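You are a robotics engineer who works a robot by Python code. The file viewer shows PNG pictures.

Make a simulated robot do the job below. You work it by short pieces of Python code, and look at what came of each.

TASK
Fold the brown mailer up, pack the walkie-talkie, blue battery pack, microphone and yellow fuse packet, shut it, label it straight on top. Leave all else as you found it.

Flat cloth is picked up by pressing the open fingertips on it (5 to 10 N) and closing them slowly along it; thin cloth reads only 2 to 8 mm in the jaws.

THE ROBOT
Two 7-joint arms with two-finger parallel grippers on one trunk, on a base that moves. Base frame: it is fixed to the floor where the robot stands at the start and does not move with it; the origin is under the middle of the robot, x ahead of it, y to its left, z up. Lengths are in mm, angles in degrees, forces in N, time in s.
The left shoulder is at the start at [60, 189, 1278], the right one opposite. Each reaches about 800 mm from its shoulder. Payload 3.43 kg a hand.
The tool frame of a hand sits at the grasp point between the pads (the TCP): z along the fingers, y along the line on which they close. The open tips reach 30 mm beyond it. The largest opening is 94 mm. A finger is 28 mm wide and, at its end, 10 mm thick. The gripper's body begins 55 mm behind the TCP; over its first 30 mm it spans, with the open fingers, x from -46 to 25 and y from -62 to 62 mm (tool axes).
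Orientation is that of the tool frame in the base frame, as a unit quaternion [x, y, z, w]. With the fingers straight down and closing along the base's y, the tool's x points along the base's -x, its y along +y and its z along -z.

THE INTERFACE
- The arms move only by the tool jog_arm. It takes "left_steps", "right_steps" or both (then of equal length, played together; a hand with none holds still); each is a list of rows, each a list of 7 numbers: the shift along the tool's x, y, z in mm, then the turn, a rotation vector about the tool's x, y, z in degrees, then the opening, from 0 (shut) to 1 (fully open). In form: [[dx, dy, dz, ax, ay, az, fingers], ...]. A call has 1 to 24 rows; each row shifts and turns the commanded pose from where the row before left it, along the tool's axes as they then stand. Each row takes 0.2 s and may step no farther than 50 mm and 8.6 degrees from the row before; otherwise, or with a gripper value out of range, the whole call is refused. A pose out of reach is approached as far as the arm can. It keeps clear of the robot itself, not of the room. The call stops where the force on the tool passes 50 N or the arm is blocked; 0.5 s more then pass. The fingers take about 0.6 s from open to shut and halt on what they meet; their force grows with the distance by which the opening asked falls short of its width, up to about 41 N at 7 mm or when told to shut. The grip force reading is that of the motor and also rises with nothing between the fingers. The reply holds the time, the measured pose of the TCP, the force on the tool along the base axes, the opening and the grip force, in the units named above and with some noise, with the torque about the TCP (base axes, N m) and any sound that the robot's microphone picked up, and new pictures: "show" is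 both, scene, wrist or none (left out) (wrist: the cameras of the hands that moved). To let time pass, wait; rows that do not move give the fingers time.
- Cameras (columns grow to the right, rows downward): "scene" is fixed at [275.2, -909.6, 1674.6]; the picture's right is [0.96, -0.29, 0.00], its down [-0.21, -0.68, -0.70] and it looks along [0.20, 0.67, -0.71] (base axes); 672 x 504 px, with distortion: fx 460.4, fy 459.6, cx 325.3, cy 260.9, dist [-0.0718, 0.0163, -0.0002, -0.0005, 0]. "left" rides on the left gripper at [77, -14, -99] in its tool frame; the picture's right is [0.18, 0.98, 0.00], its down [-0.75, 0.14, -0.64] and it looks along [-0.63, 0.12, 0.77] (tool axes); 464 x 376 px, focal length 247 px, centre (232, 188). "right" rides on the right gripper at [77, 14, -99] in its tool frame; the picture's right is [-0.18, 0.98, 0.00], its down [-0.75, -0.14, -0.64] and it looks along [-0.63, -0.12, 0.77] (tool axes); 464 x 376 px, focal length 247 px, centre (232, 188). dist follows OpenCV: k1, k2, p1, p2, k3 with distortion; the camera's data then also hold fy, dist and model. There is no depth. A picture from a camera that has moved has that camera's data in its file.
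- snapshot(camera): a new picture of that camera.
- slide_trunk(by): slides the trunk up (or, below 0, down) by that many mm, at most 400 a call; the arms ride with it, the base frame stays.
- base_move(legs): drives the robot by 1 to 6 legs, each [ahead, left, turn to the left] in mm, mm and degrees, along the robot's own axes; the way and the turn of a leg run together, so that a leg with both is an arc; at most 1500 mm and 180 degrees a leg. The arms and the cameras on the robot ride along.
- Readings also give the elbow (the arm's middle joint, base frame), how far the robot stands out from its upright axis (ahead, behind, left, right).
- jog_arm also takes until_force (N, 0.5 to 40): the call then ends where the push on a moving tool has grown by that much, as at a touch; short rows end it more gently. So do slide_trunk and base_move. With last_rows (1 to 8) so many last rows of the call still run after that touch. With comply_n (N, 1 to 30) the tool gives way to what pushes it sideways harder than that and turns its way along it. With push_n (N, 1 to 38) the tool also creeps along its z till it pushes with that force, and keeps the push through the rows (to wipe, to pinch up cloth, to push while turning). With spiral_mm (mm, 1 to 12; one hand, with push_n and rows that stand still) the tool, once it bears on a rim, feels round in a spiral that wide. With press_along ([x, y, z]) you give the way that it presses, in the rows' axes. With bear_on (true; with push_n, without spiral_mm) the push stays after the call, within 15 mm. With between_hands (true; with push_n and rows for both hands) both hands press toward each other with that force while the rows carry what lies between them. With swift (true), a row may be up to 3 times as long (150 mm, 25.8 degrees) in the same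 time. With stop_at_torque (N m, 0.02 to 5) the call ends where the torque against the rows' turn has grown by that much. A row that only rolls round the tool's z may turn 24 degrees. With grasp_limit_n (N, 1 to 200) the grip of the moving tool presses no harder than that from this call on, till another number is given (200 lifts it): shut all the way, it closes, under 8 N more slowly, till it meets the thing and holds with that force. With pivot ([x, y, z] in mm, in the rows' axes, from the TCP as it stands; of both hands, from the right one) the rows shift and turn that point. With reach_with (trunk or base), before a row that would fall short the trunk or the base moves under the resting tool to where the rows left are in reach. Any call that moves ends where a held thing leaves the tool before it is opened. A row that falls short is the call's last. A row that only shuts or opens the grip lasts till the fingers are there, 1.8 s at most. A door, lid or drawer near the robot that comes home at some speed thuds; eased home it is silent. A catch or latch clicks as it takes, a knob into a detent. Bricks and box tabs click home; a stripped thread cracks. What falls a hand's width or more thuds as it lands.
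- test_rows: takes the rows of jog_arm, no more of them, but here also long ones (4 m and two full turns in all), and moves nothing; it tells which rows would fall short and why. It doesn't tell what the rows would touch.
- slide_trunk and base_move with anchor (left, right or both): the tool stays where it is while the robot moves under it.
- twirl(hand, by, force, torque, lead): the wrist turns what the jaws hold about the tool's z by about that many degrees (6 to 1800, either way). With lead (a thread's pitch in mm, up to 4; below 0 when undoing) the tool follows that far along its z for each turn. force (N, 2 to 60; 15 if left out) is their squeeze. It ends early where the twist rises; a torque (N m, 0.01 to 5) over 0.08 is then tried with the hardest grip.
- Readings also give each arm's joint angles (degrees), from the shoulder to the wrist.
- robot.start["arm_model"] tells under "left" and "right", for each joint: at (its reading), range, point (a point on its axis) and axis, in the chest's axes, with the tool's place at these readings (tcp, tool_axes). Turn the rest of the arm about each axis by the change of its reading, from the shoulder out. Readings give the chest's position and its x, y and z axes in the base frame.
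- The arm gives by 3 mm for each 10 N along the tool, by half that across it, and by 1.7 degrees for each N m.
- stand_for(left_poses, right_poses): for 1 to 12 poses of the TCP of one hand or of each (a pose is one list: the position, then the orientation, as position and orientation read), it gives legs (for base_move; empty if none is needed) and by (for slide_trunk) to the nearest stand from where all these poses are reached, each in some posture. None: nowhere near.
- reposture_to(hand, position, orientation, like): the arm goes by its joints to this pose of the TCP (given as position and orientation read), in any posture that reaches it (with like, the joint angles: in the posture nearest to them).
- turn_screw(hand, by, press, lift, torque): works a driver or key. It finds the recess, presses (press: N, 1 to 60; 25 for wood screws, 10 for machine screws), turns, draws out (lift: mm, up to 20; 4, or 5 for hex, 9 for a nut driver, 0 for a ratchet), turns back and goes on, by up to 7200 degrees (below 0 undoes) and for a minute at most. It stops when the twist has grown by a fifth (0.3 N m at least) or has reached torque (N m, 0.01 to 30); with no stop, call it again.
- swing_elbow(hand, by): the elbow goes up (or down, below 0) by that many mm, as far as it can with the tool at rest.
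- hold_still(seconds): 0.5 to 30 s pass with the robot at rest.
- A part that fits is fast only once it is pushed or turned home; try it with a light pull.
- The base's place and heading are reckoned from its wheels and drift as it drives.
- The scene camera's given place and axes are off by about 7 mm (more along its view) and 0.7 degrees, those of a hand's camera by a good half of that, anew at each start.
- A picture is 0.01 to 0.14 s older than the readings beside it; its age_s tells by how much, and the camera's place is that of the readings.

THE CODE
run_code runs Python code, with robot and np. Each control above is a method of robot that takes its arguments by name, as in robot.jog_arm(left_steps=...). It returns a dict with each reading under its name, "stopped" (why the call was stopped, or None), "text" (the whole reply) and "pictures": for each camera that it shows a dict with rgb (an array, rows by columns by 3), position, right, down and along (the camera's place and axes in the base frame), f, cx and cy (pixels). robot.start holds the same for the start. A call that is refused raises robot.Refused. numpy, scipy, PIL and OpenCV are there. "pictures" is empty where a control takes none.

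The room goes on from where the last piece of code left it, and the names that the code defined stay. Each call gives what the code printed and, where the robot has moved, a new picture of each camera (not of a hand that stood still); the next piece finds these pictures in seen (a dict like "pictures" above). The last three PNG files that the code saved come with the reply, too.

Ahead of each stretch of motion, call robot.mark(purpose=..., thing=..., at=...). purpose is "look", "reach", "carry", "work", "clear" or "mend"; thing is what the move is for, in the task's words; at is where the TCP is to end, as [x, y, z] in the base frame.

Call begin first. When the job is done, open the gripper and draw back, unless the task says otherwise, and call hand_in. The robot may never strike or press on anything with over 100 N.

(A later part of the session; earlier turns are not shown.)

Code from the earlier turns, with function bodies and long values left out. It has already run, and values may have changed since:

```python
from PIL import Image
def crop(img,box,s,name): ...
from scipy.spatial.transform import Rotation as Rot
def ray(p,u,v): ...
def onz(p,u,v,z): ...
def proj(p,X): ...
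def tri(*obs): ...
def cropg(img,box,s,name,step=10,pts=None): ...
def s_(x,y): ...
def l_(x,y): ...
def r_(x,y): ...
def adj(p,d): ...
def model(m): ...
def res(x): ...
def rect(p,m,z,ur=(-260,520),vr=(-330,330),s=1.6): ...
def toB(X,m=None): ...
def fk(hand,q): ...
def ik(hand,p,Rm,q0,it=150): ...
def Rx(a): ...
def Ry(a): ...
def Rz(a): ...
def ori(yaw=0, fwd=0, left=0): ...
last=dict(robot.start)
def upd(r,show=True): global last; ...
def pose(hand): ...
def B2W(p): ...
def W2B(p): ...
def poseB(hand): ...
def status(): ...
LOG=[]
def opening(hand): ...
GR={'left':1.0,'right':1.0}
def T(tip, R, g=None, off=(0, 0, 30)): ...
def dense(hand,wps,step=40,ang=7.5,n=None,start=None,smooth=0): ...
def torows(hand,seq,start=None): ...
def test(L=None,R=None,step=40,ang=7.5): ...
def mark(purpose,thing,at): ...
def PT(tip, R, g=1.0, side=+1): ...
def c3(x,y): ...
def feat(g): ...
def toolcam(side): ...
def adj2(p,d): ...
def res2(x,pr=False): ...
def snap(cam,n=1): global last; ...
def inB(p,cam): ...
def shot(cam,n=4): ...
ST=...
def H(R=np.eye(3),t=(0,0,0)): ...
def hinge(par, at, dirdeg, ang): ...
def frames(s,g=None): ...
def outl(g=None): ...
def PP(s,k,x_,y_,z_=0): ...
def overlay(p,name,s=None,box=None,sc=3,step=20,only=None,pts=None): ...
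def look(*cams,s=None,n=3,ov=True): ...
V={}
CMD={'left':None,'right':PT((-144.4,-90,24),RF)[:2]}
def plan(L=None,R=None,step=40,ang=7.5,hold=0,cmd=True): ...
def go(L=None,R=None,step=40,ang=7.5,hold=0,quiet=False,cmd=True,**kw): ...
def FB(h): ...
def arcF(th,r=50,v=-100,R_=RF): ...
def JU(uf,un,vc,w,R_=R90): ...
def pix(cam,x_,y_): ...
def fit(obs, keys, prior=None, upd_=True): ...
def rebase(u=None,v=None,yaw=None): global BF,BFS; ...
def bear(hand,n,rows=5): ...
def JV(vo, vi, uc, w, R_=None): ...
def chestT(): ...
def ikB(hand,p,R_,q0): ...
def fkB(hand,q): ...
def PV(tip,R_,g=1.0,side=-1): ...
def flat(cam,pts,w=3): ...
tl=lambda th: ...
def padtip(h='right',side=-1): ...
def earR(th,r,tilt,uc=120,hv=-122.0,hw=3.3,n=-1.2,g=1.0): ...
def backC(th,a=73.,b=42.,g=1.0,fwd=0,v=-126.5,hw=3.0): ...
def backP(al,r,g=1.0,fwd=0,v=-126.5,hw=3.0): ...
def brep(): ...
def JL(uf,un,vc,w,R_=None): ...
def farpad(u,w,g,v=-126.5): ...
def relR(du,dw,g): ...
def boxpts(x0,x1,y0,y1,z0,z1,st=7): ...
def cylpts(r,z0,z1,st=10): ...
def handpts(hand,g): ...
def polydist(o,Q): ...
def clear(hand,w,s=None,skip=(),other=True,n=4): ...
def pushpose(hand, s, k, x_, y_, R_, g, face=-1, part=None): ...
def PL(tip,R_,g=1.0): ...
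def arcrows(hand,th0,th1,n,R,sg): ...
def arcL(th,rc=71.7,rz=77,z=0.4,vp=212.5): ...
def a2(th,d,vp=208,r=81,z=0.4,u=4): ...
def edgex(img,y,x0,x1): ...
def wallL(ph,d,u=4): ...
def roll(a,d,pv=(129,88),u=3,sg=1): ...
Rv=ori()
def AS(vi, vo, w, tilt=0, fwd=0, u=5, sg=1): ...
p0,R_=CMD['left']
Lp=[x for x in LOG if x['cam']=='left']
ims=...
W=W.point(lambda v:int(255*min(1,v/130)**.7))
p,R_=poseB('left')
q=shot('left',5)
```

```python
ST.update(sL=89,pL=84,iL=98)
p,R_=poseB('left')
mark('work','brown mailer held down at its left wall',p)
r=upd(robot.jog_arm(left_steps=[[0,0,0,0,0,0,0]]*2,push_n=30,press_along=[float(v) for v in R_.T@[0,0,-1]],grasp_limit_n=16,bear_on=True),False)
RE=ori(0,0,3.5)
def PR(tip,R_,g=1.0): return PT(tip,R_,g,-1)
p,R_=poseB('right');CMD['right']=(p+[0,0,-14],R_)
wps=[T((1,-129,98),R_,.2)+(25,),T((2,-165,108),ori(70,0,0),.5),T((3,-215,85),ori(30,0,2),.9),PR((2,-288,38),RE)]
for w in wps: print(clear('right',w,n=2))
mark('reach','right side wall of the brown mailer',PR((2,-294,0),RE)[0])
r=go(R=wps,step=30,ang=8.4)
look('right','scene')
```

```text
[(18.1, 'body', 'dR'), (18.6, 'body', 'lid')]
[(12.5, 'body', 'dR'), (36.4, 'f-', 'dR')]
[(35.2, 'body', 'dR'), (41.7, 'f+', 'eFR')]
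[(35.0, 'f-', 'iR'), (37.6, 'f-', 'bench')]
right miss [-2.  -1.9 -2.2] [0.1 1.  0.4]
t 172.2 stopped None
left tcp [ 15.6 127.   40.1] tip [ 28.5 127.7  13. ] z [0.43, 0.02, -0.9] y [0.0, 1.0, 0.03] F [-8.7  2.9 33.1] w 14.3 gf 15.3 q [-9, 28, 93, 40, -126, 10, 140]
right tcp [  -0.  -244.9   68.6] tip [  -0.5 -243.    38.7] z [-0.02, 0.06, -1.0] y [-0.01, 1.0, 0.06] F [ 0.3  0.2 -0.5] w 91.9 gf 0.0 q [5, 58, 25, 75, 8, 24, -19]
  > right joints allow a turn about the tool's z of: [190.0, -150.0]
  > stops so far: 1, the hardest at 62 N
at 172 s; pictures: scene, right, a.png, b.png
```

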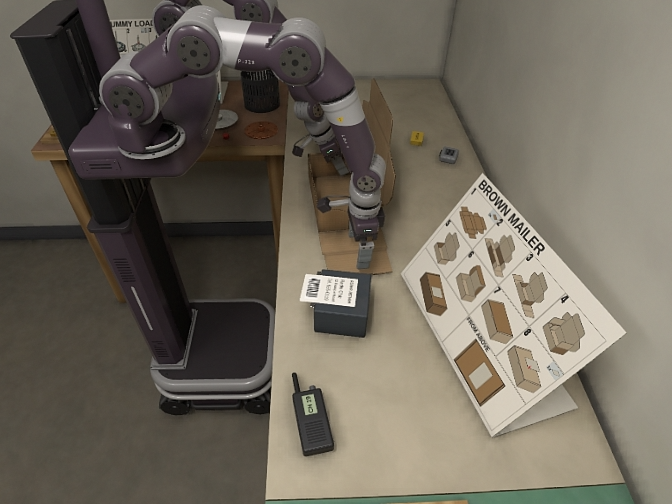

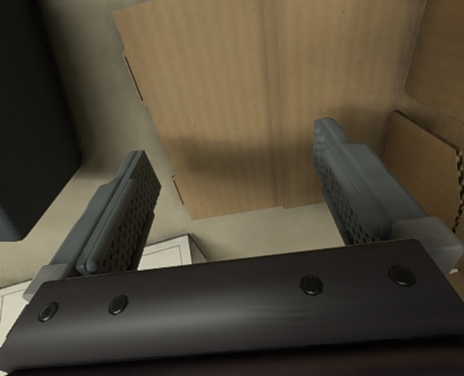

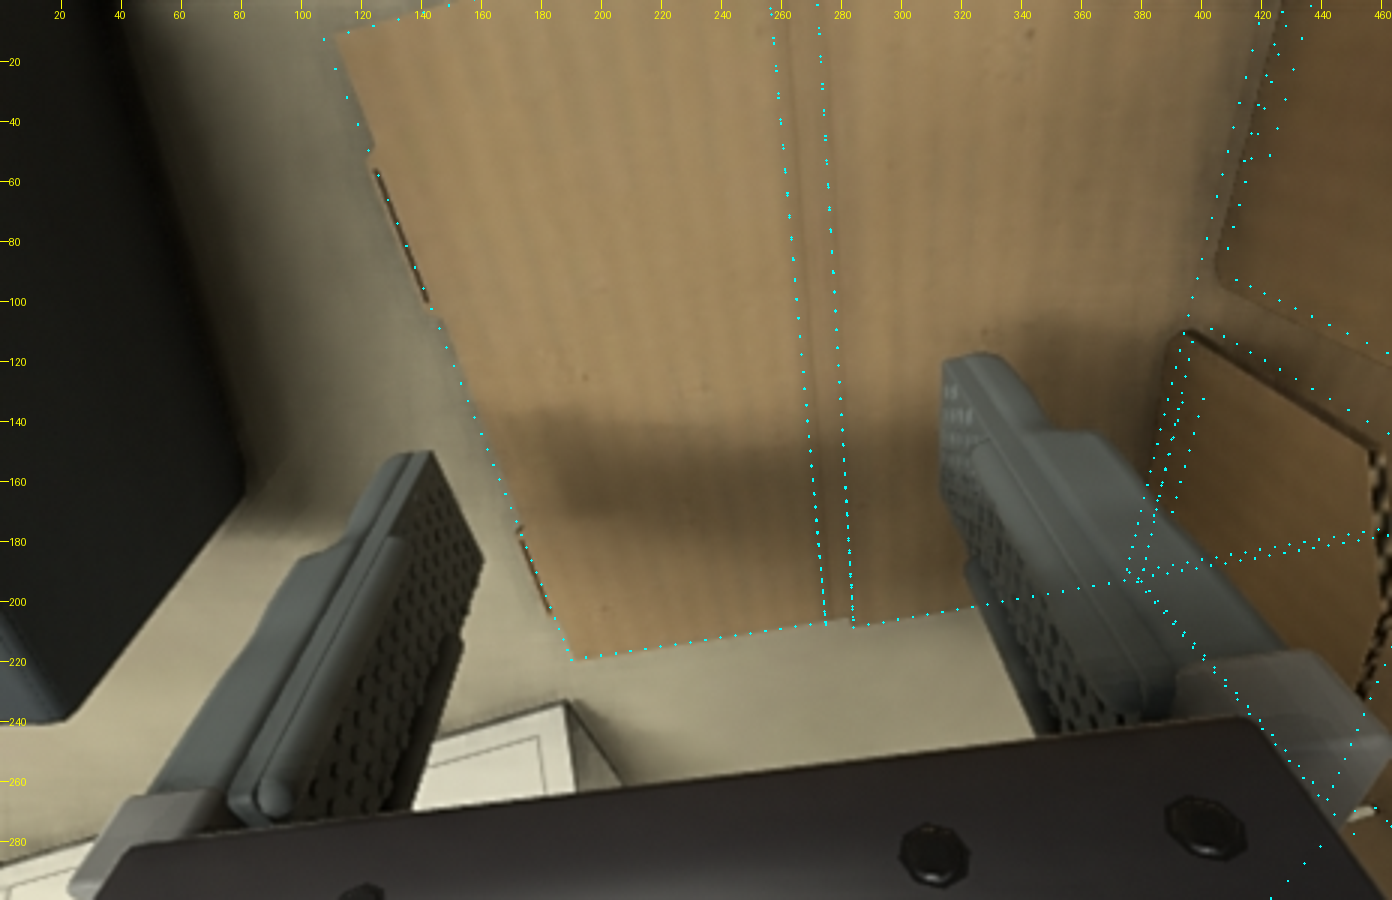

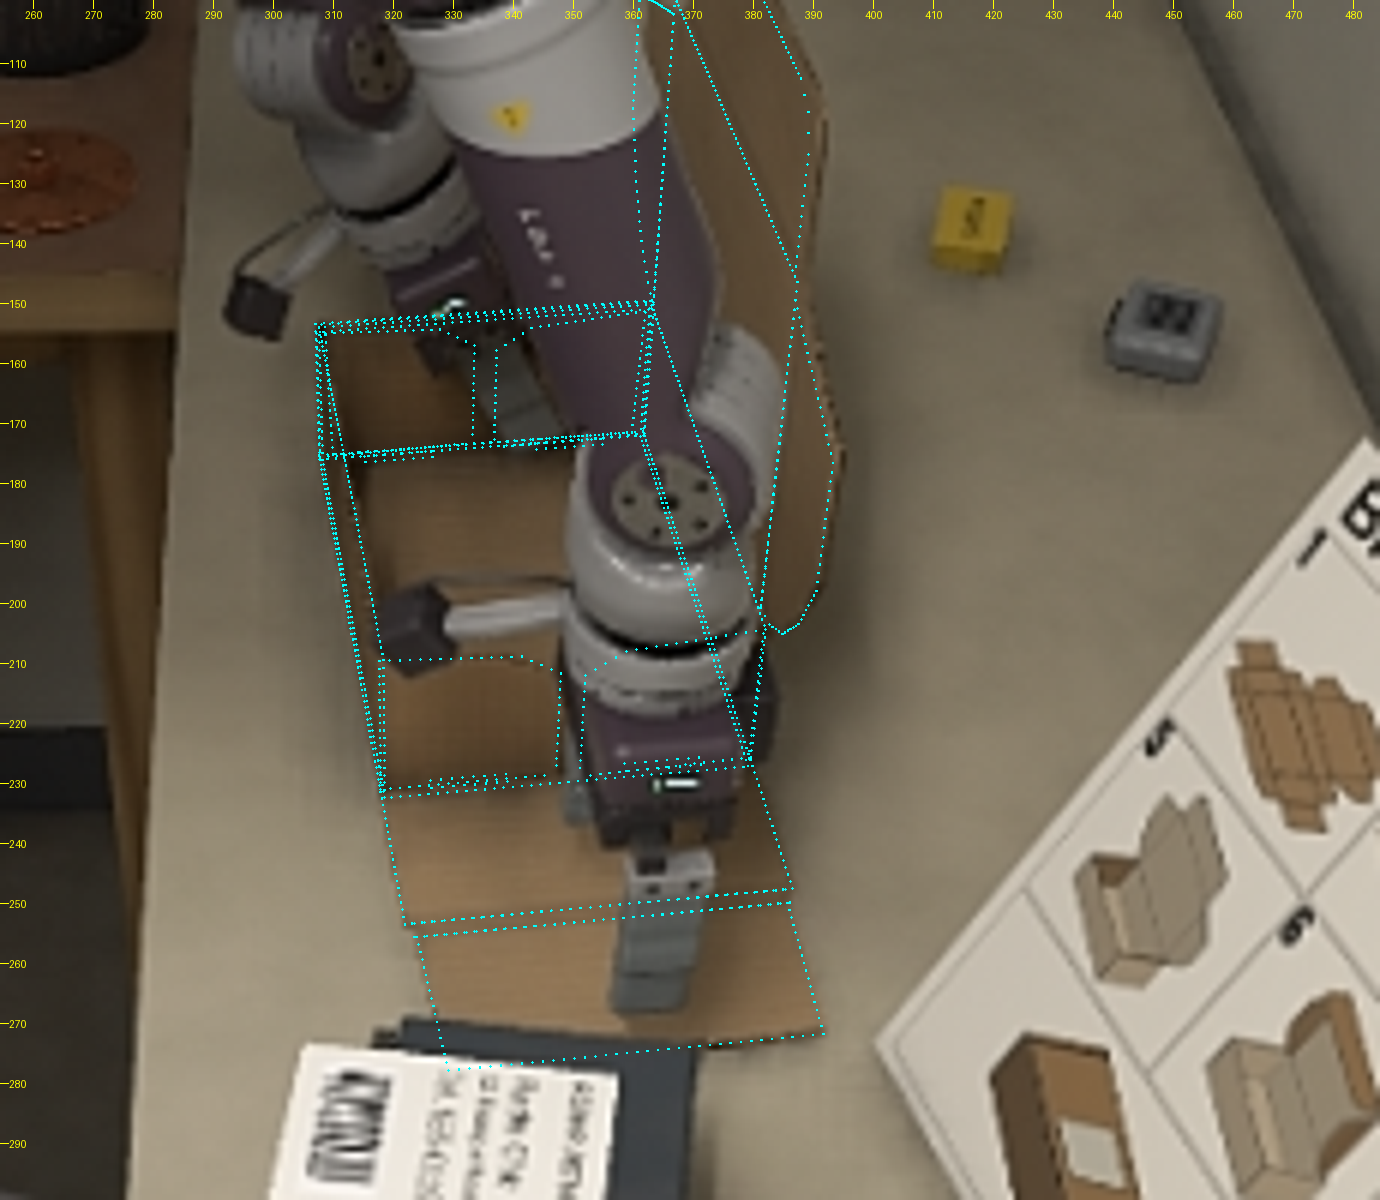

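```python
flat('right',[(335,38),(455,370),(572,659),(790,60),(815,420),(835,420)],4.3)
flat('right',[(245,492),(120,30)],1.3)
print(tri((V['right'],*pix('right',62,722)),(V['scene'],370,274)))
print(onz(V['scene'],370,274,100),onz(V['scene'],322,269.5,100))
cropg(V['right']['rgb'],(364,0,464,260),5,'a.png',20)
```

```text
(335, 38) [ -75.7 -286.     4.3]
(455, 370) [ -16.6 -288.6    4.3]
(572, 659) [  73.6 -288.9    4.3]
(790, 60) [ -58.4 -211.1    4.3]
(815, 420) [  12.1 -212.6    4.3]
(835, 420) [  13.2 -207.9    4.3]
(245, 492) [   3.2 -349.5    1.3]
(120, 30) [ -83.1 -320.9    1.3]
(array([   3.6, -350.8,   71.9]), [0.3187840522837614, 0.31878405228379203])
[  -3.5 -375.6  100. ] [-101.2 -348.9  100. ]
at 172 s; pictures: a.png
```

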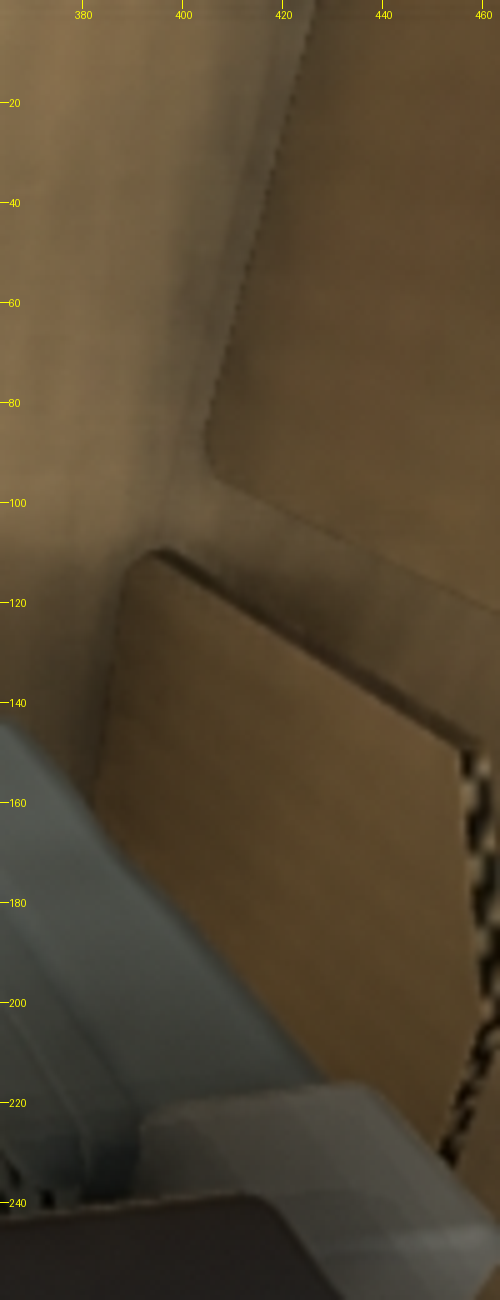

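```python
RE=ori(-.8,0,3.5)
r=go(R=[PR((2,-294,12),RE)+(20,),PR((2,-294,4),RE)+(8,),PR((2,-294,-.8),RE)+(2.5,),PR((2,-282.5,-.5),RE)+(4,),PR((2,-282.2,-6),RE)+(3,)],cmd=False,hold=1)
print(padtip('right',-1),padtip('right',1))
q=shot('right',5)
Image.fromarray(q['rgb']).crop((110,110,190,210)).resize((960,1200),Image.BICUBIC).point(lambda v:min(255,int(v*1.5))).save('a.png')
```

```text
right miss [-0.6 -2.5  6.3] [-1.9  0.  -0.2]
t 174.5 stopped None
left tcp [ 15.7 126.9  40. ] tip [ 28.6 127.5  12.9] z [0.43, 0.02, -0.9] y [0.0, 1.0, 0.02] F [-3.5  6.4 28.3] w 14.2 gf 14.9 q [-8, 28, 93, 40, -126, 9, 140]
right tcp [   2.1 -239.7   33.1] tip [   2.1 -238.8    3.1] z [0.0, 0.03, -1.0] y [0.02, 1.0, 0.03] F [ -4.2 -17.4  13.4] w 93.8 gf 8.5 q [4, 64, 25, 71, 5, 20, -14]
  > right joints allow a turn about the tool's z of: [190.0, -150.0]
  > stops so far: 1, the hardest at 62 N
[   1.2 -285.7    1.8] [   2.9 -191.9    4.4]
at 175 s; pictures: scene, right, a.png
```

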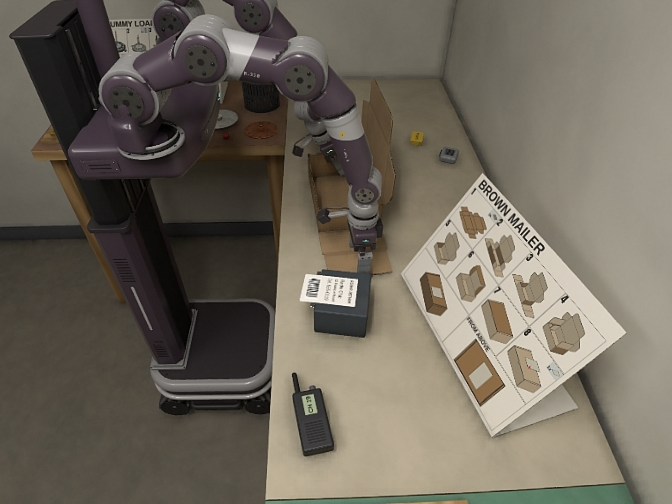

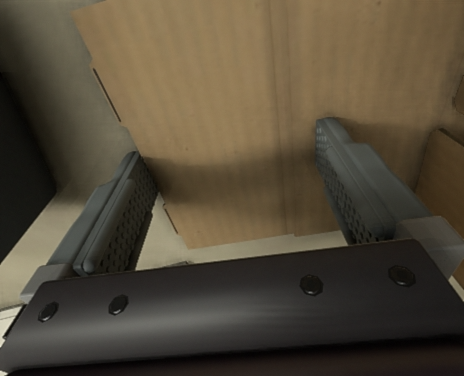

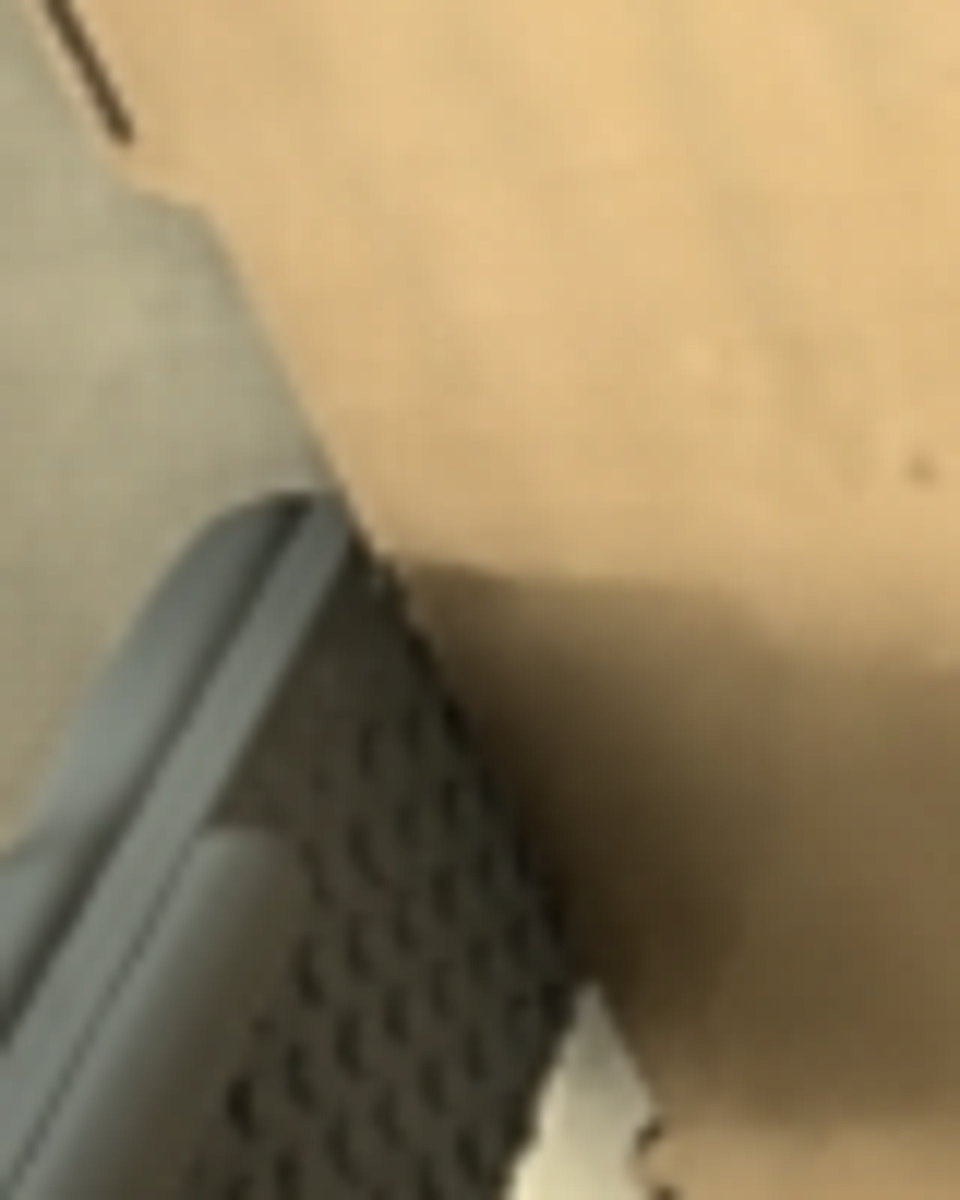

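```python
def mir(p): return np.array([p[0],-p[1],p[2]])
mark('work','right side wall of the brown mailer',PR((2,-236,67),RE)[0])
wps=[PR(mir(a2(0,5.9,209.3,80,.8,2)),RE)+(6,)]+[PR(mir(a2(t,d,209.3,80,.8,2)),RE)+(st,) for t,d,st in ((4,5.6,6),(10,5.5,8),(17,5.5,10),(24,5.5,10),(31,5.5,10),(38,5.3,10),(45,5,10),(52,5,10),(59,5,10))]+[PR((2,-236,67),RE)+(10,)]
r=go(R=wps,step=10)
print(padtip('right',-1))
ST.update(pR=12,iR=58)
look('right','scene')
```

```text
right miss [ 0.5 -0.3  1.3] [-0.1  0.   0.1]
t 177.2 stopped None
left tcp [ 15.9 127.   39.8] tip [ 28.7 127.6  12.7] z [0.43, 0.02, -0.9] y [0.0, 1.0, 0.02] F [-7.3  1.4 27.8] w 14.3 gf 14.5 q [-9, 28, 93, 40, -126, 9, 139]
right tcp [   3.2 -191.3  101.1] tip [   3.2 -189.5   71.2] z [-0.0, 0.06, -1.0] y [0.01, 1.0, 0.06] F [-0.3 -1.9  0.6] w 91.8 gf 1.0 q [-2, 51, 26, 81, 9, 23, -12]
  > right joints allow a turn about the tool's z of: [180.0, -160.0]
  > stops so far: 1, the hardest at 62 N
[   2.6 -235.3   68.4]
at 177 s; pictures: scene, right, a.png, b.png
```

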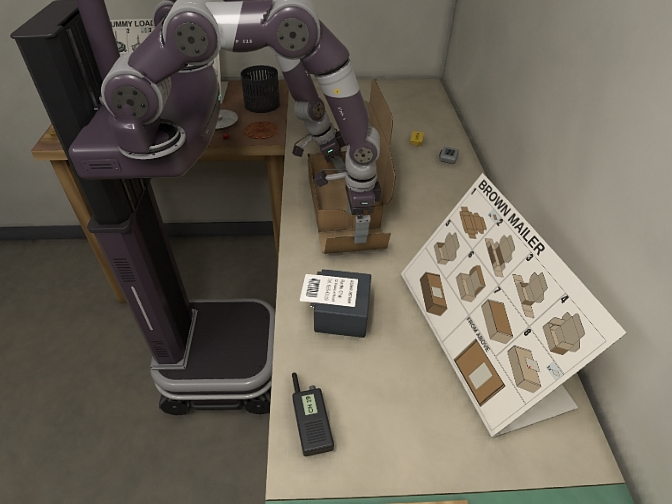

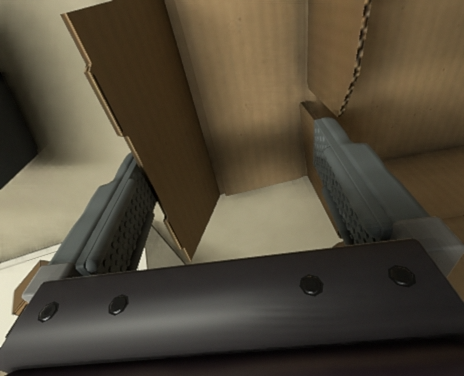

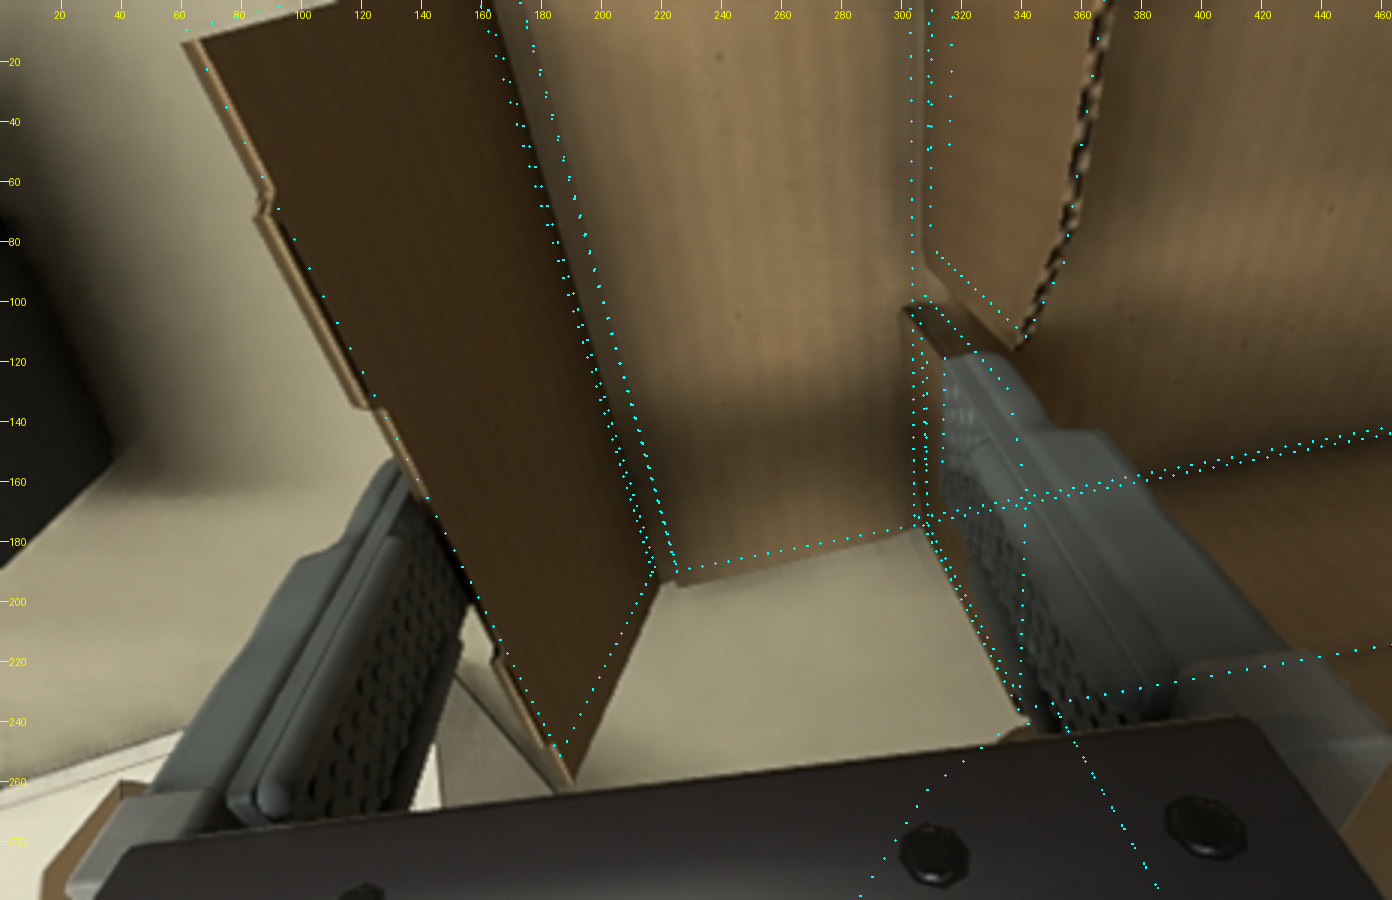

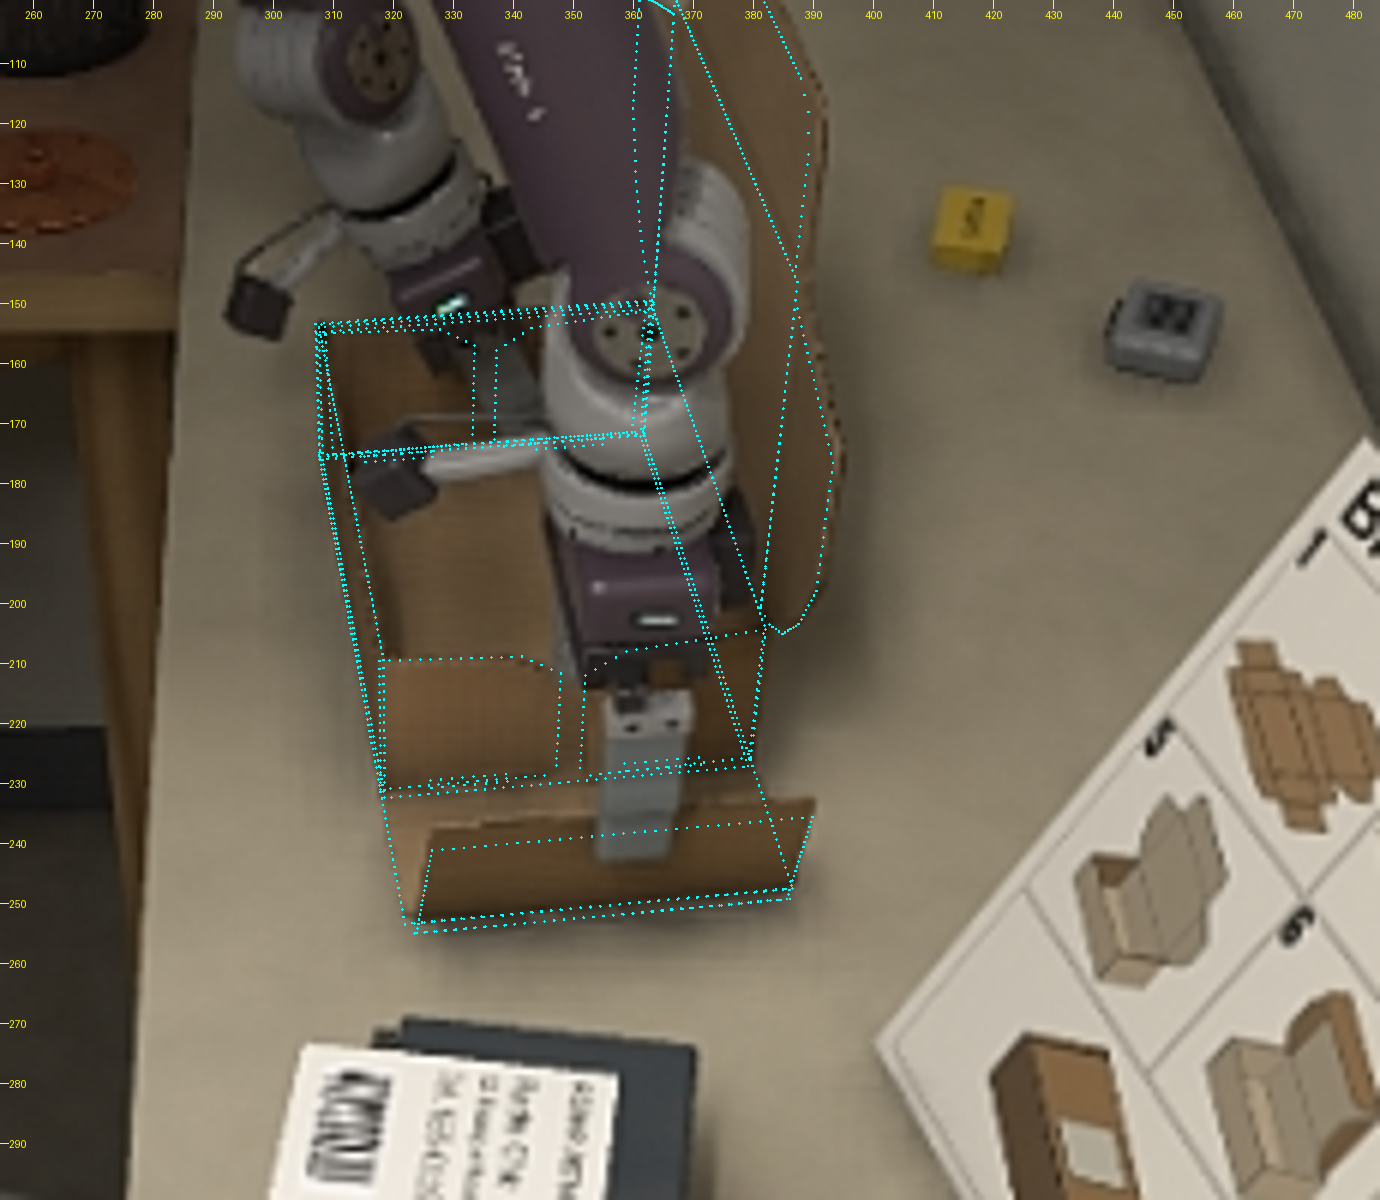

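```python
def rowsof(hand,segs,start=None):
    # segs: list of (waypoints,step,ang) or a number (a row that only moves the fingers)
    st=start or (CMD[hand] if CMD[hand] is not None else poseB(hand));g0=GR[hand];rows=[]
    for sgm in segs:
        if np.isscalar(sgm): rows.append([0,0,0,0,0,0,float(sgm)]);GR[hand]=float(sgm);continue
        s=dense(hand,sgm[0],sgm[1],sgm[2],start=st);rows+=torows(hand,s,st);st=s[-1][:2];GR[hand]=s[-1][2]
    GR[hand]=g0
    return rows,st
def run(hand,segs,start=None,**kw):
    rows,st=rowsof(hand,segs,start);k=int(np.ceil(len(rows)/24));m=int(np.ceil(len(rows)/k))
    for i in range(0,len(rows),m):
        r=upd(robot.jog_arm(**{hand+'_steps':rows[i:i+m]},**kw),False);GR[hand]=rows[i:i+m][-1][6]
        if r['stopped']: break
    CMD[hand]=None if r['stopped'] else st
    p,R_=poseB(hand);print(hand,len(rows),'rows, miss',p-st[0],np.degrees(Rot.from_matrix(R_@st[1].T).as_rotvec()));status();return r
Ry8=ori(-.8)
def wallR(ph,d,u=3):
    t=np.radians(ph);return T((u,-(125.3+(85.5-d)*np.cos(t)),38.8+(85.5-d)*np.sin(t)),Ry8,0)
mark('work','right side wall of the brown mailer',wallR(88.5,.7)[0])
segs=[([JV(-225,-160,3,66,ori(-.8,0,2))+(10,),JV(-213,-198,3,58,Ry8)+(9,),JV(-214,-202,3,40,Ry8)+(12,)],10,7),0,
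      ([wallR(a,d)+(11,) for a,d in ((4,4.5),(11,5),(19,5),(27,4.7),(35,4.3),(43,3.8),(51,3.2),(59,2.6),(67,2),(75,1.5),(82,1.1))]+[wallR(88.5,.7)+(7,)],11,7)]
r=run('right',segs)
ST.update(sR=89,pR=-12,iR=13,lid=-1.5)
look('right','scene')
```

```text
right 17 rows, miss [ 0.6 -2.   1.5] [-0.4  0.2 -0. ]
t 181.2 stopped None
left tcp [ 16.4 126.7  39.7] tip [ 29.3 127.3  12.6] z [0.43, 0.02, -0.9] y [0.0, 1.0, 0.02] F [-8.4  2.  33.2] w 14.3 gf 14.9 q [-9, 28, 93, 40, -126, 9, 139]
right tcp [   3.6 -129.5  155.1] tip [   3.5 -129.7  125.1] z [-0.0, -0.01, -1.0] y [0.01, 1.0, -0.01] F [ 0.8 -1.8  2.6] w 6.3 gf 41.2 q [-12, 43, 24, 85, -1, 27, 7]
  > right joints allow a turn about the tool's z of: [160.0, -170.0]
  > stops so far: 1, the hardest at 62 N
at 181 s; pictures: scene, right, a.png, b.png
```

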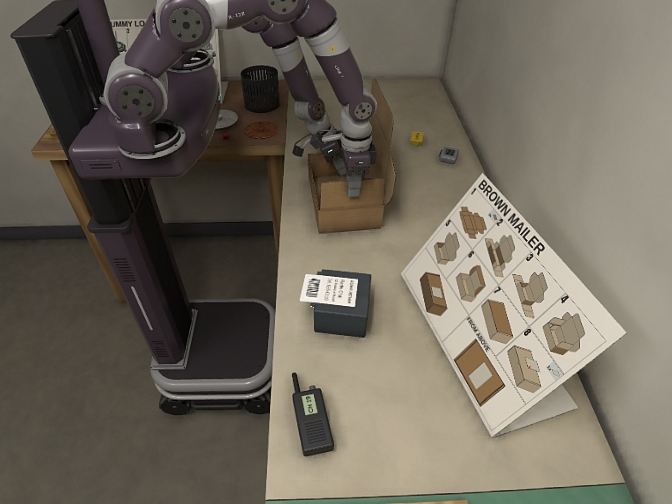

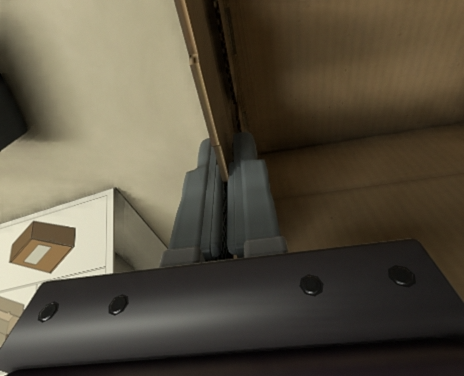

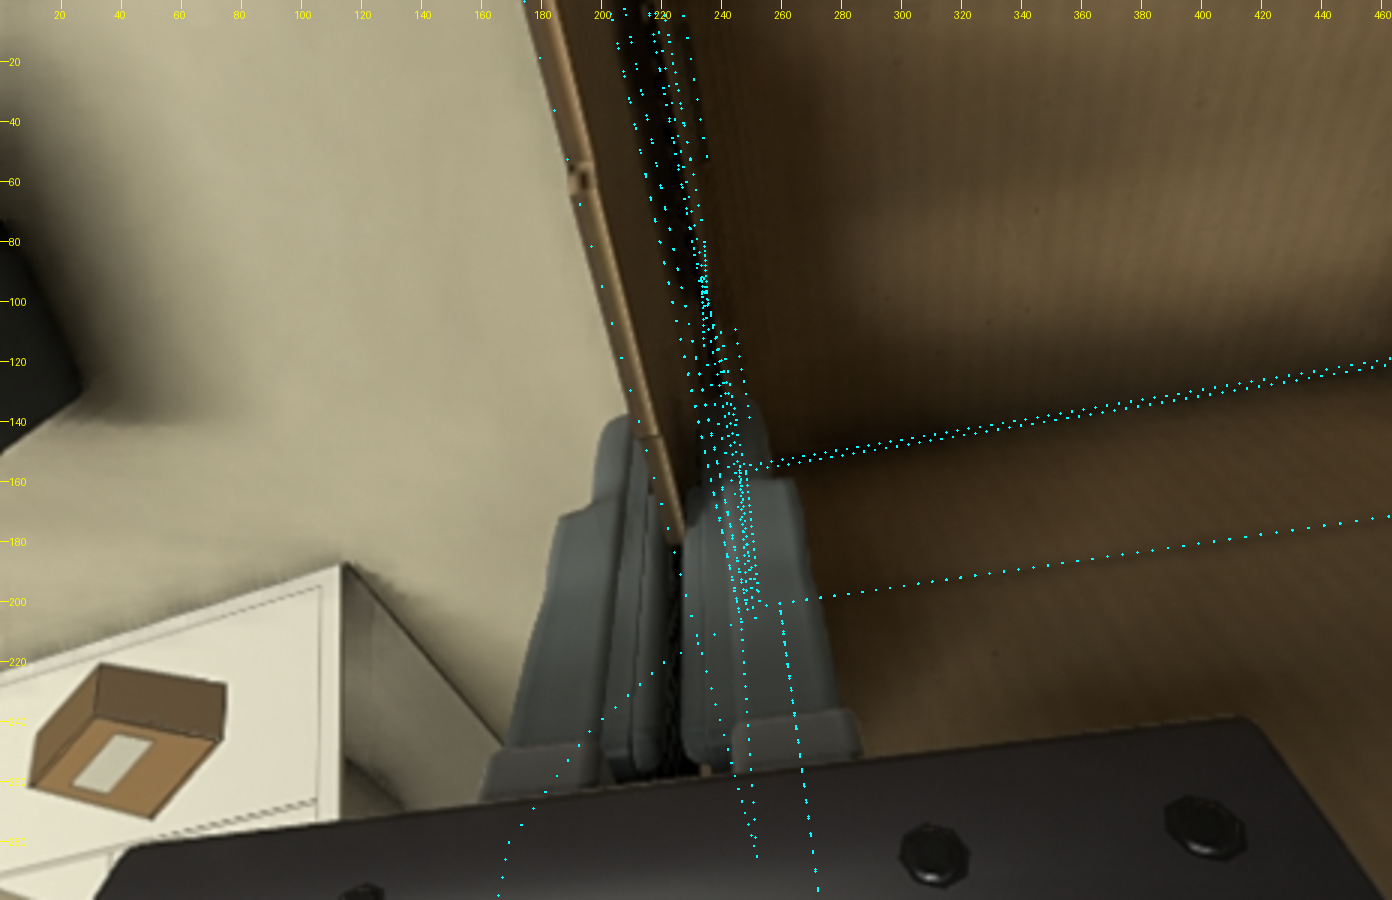

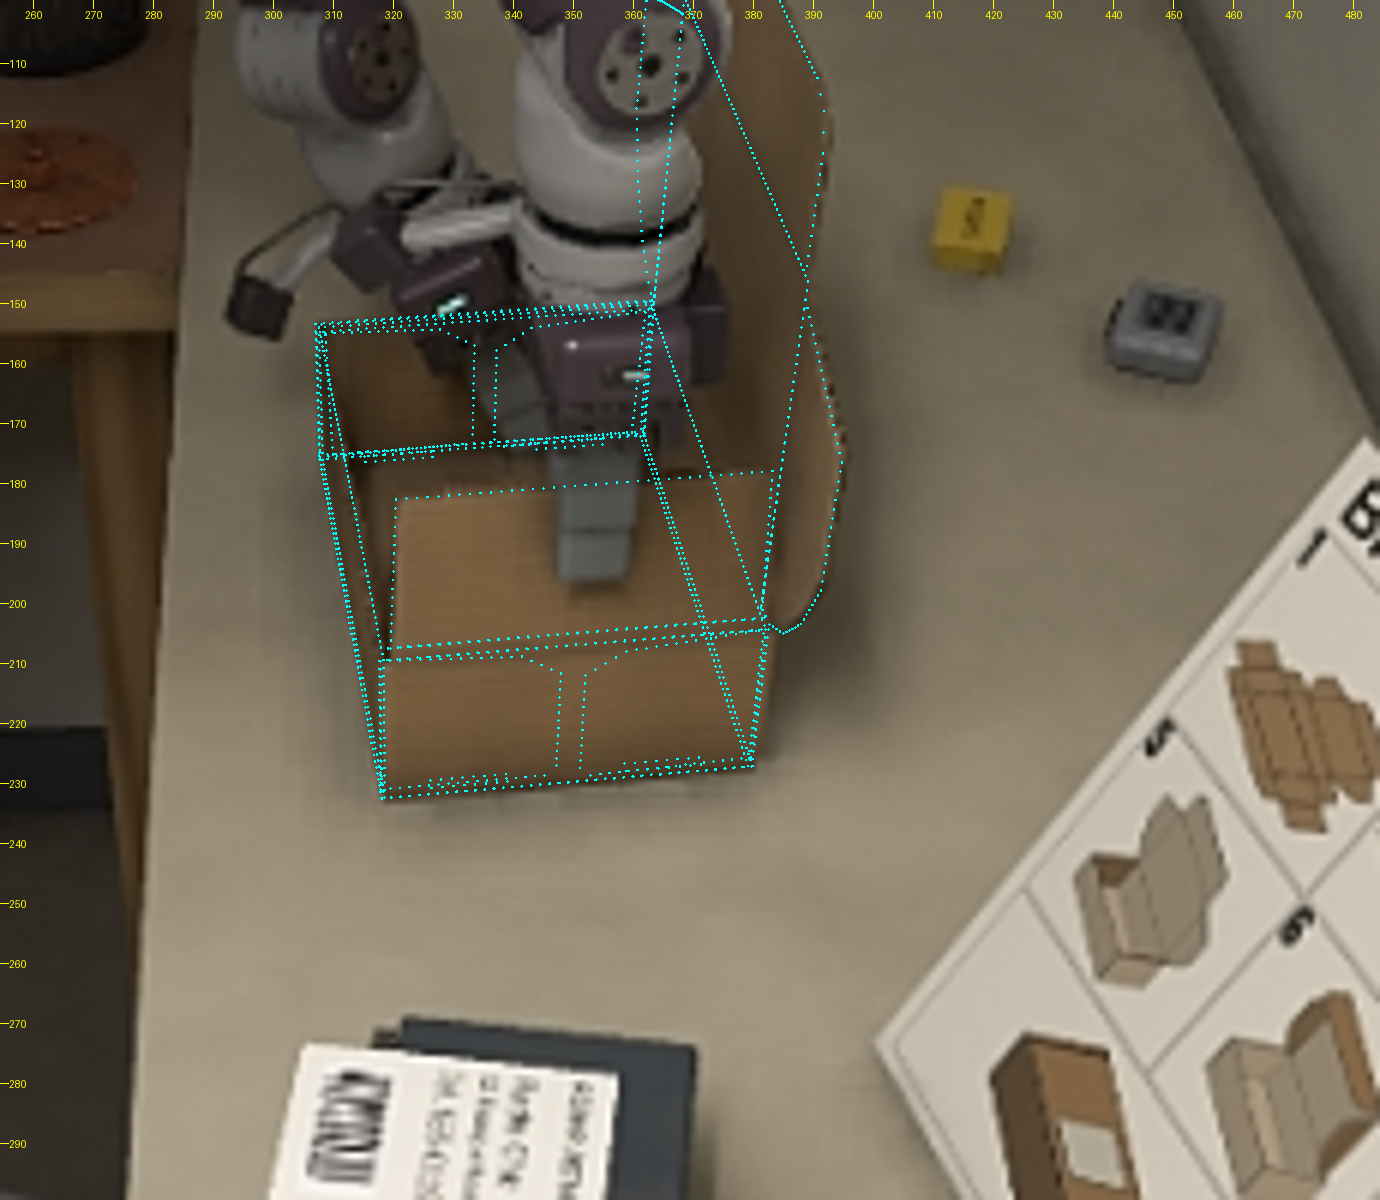

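```python
pv=(128,88.5);g1=.5
def rr(a,d): return roll(a,d,pv,3.5,-1)
Rm3=ori(0,0,3);Rp8=ori(0,0,-8)
mark('work','right inner wall of the brown mailer',PT((3.5,-81,87.5),Rp8,.8,1)[0])
segs=[([T((3.5,-129,126),Rv,.25)+(9,)],9,7),
 ([PR((3.5,-133,133),Rv,.42)+(9,)]+[PR(rr(a,d),Rv,g1)+(10,) for a,d in ((6,45),(18,44),(30,42.5),(42,42),(54,42.5),(66,43.5),(78,44.5))]+[PR(rr(92,45),Rm3,g1)+(10,)],10,7),
 ([PR((3.5,-83.5,87),Rm3,.04)+(6,)],6,7),
 ([T((3.5,-82,87),Rm3,.0)],9,7),
 ([T((3.5,-82,87.7),Rp8,.04)],9,6),
 ([PT((3.5,-81,87.7),Rp8,.78,1)+(8,)],8,7)]
for w in [s_[0][-1] for s_ in segs]: print(clear('right',w,skip=('iR','pR','sR'),n=2))
r=run('right',segs,start=poseB('right'))
print(padtip('right',-1),padtip('right',1))
ST.update(sR=87,pR=20,iR=75)
look('right','scene')
```

```text
[(35.3, 'body', 'dR'), (35.6, 'body', 'lid')]
[(34.9, 'body', 'lid'), (36.3, 'wrist', 'tk')]
[(34.6, 'body', 'lid'), (36.0, 'wrist', 'tk')]
[(34.6, 'body', 'lid'), (36.0, 'wrist', 'tk')]
[(34.8, 'body', 'lid'), (36.4, 'wrist', 'tk')]
[(34.7, 'body', 'dR'), (34.7, 'body', 'lid')]
right 23 rows, miss [-1.7  1.8 -0.1] [ 0.5 -0.1 -0.1]
t 186.8 stopped None
left tcp [ 16.9 126.8  39.7] tip [ 29.8 127.4  12.6] z [0.43, 0.02, -0.9] y [0.0, 1.0, 0.02] F [-3.9  1.  28.7] w 14.3 gf 15.3 q [-9, 28, 93, 40, -126, 9, 139]
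right tcp [   1.8 -111.4  122.4] tip [   1.9 -115.3   92.7] z [0.0, -0.13, -0.99] y [0.0, 0.99, -0.13] F [-0.8  0.4  1.6] w 73.6 gf 0.0 q [-18, 49, 25, 81, -16, 27, 26]
  > right joints allow a turn about the tool's z of: [140.0, -200.0]
  > stops so far: 1, the hardest at 62 N
[   1.8 -151.7   97.4] [  2.  -78.8  87.9]
at 187 s; pictures: scene, right, a.png, b.png
```

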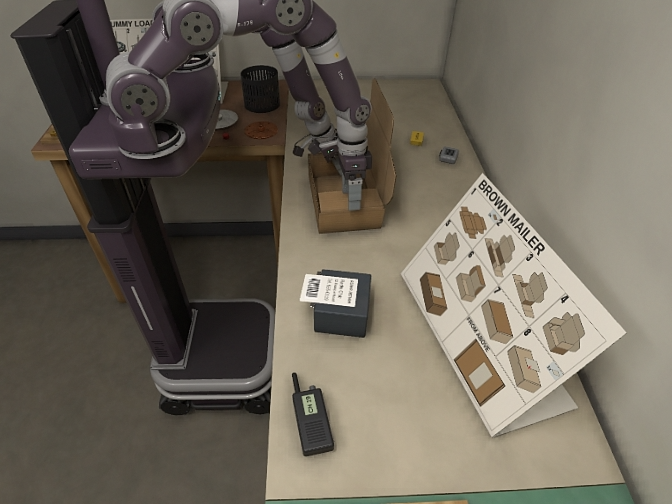

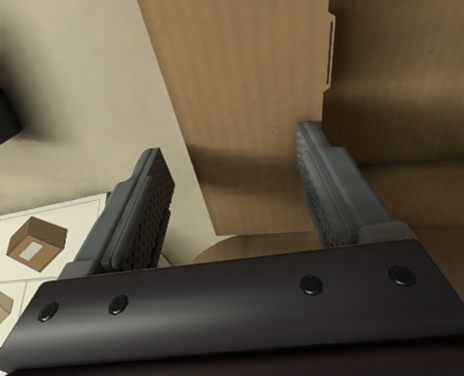

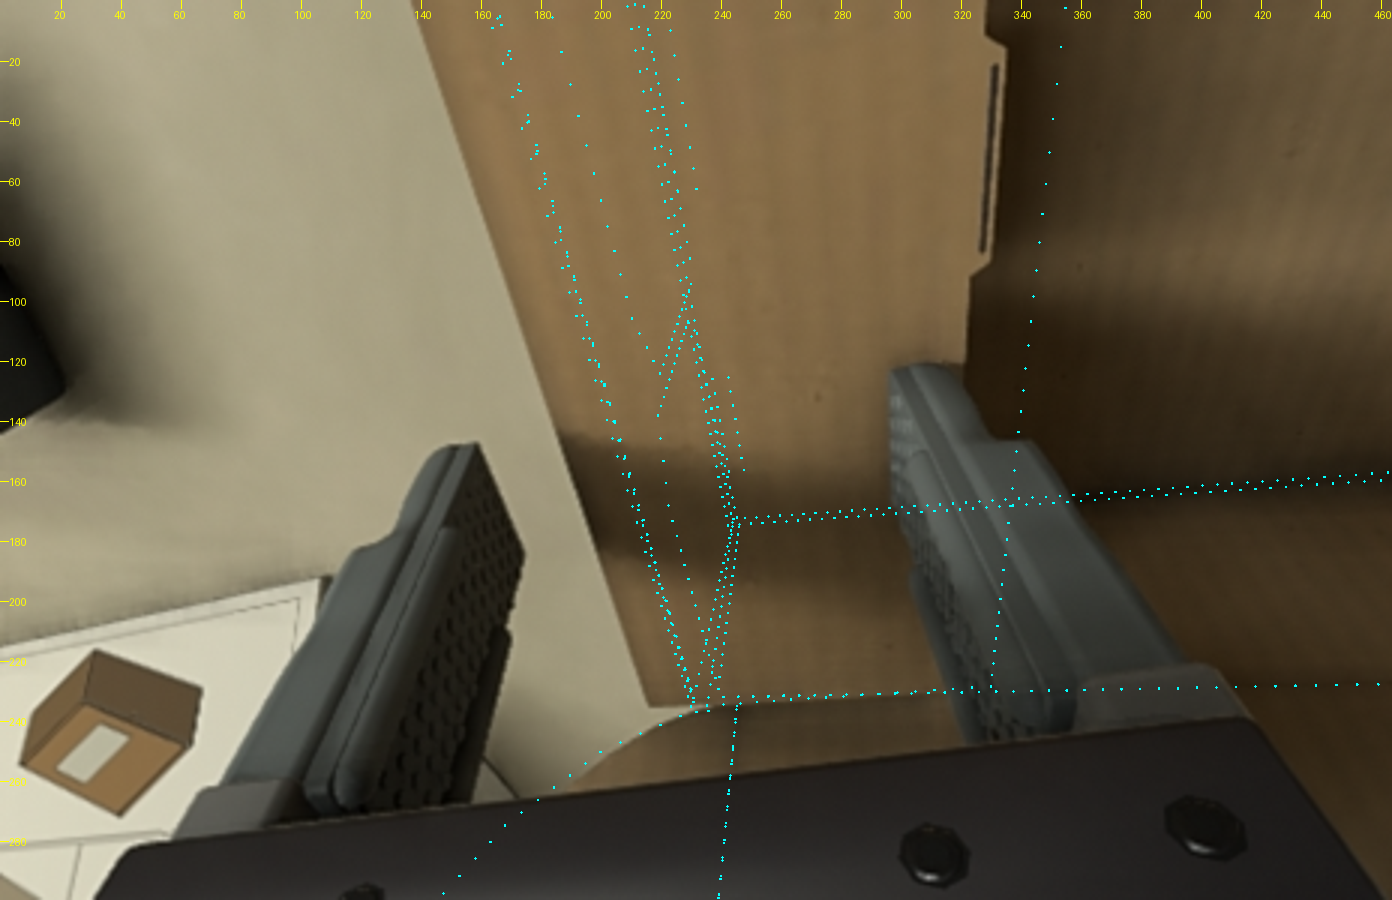

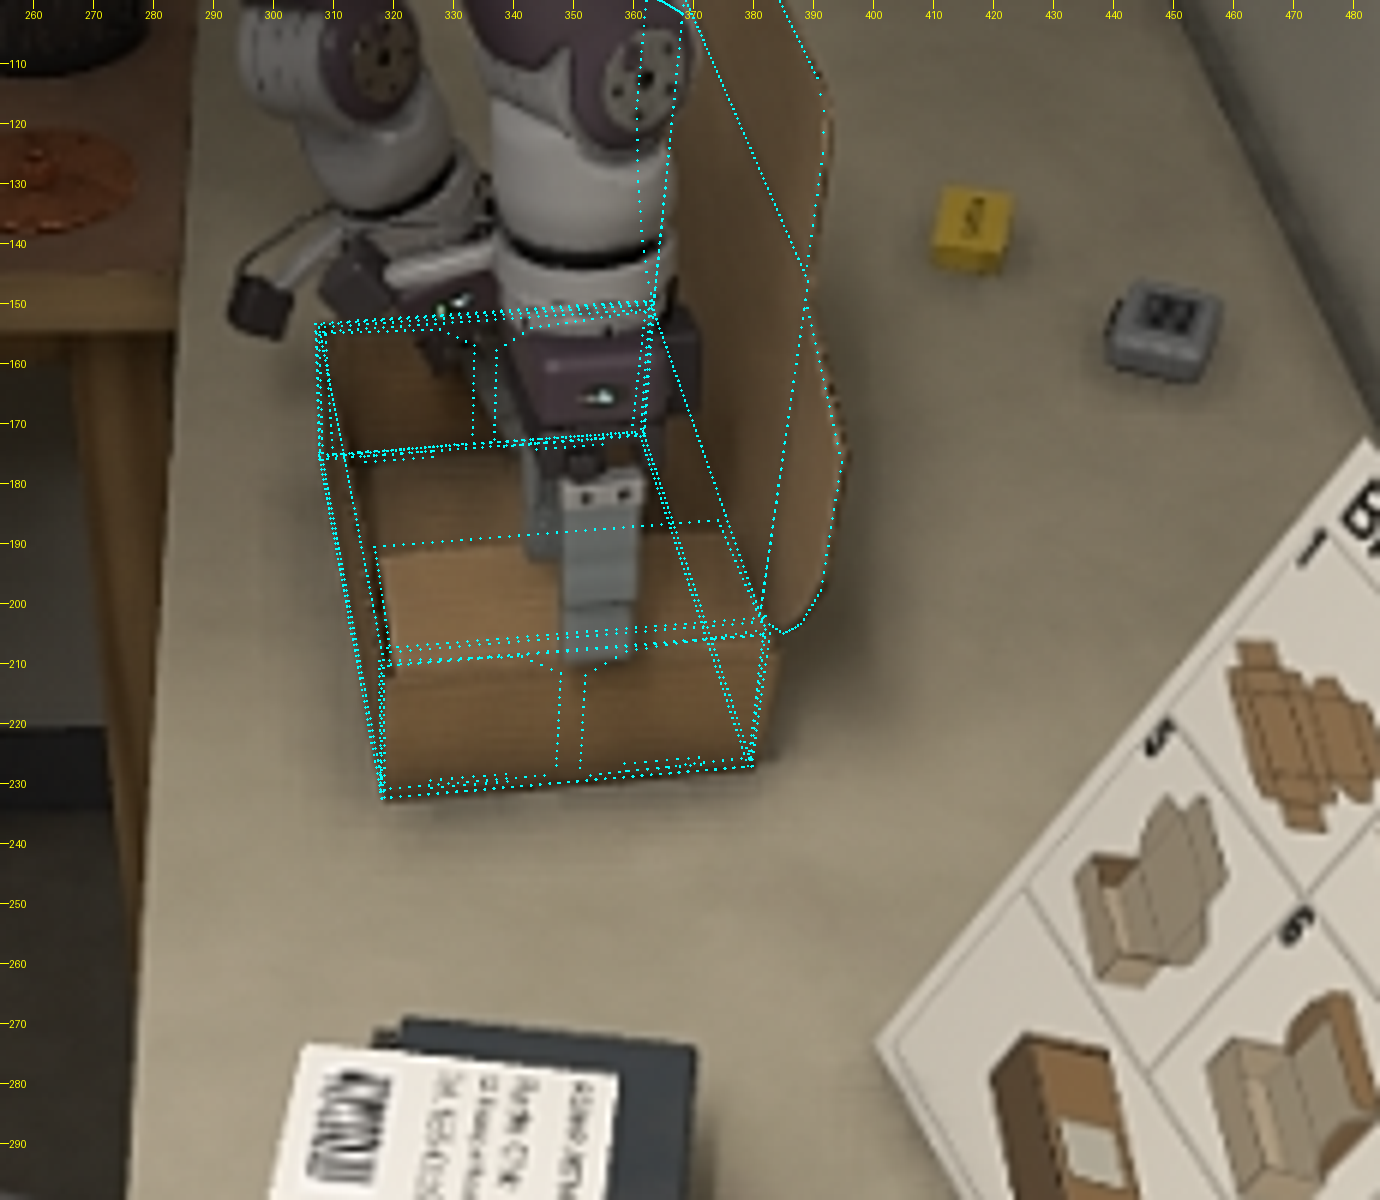

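```python
flat('right',[(412,0),(560,435),(650,706),(968,340)],89)
cropg(V['scene']['rgb'],(305,180,400,245),14,'a.png',5)
Image.fromarray(V['right']['rgb']).crop((180,190,300,270)).resize((1200,800),Image.BICUBIC).point(lambda v:min(255,int(v*1.5))).save('b.png')
```

```text
(412, 0) [ -73.7 -137.6   89. ]
(560, 435) [  -7.  -138.4   89. ]
(650, 706) [  74.1 -139.9   89. ]
(968, 340) [-16.1 -65.4  89. ]
at 187 s; pictures: a.png, b.png
```

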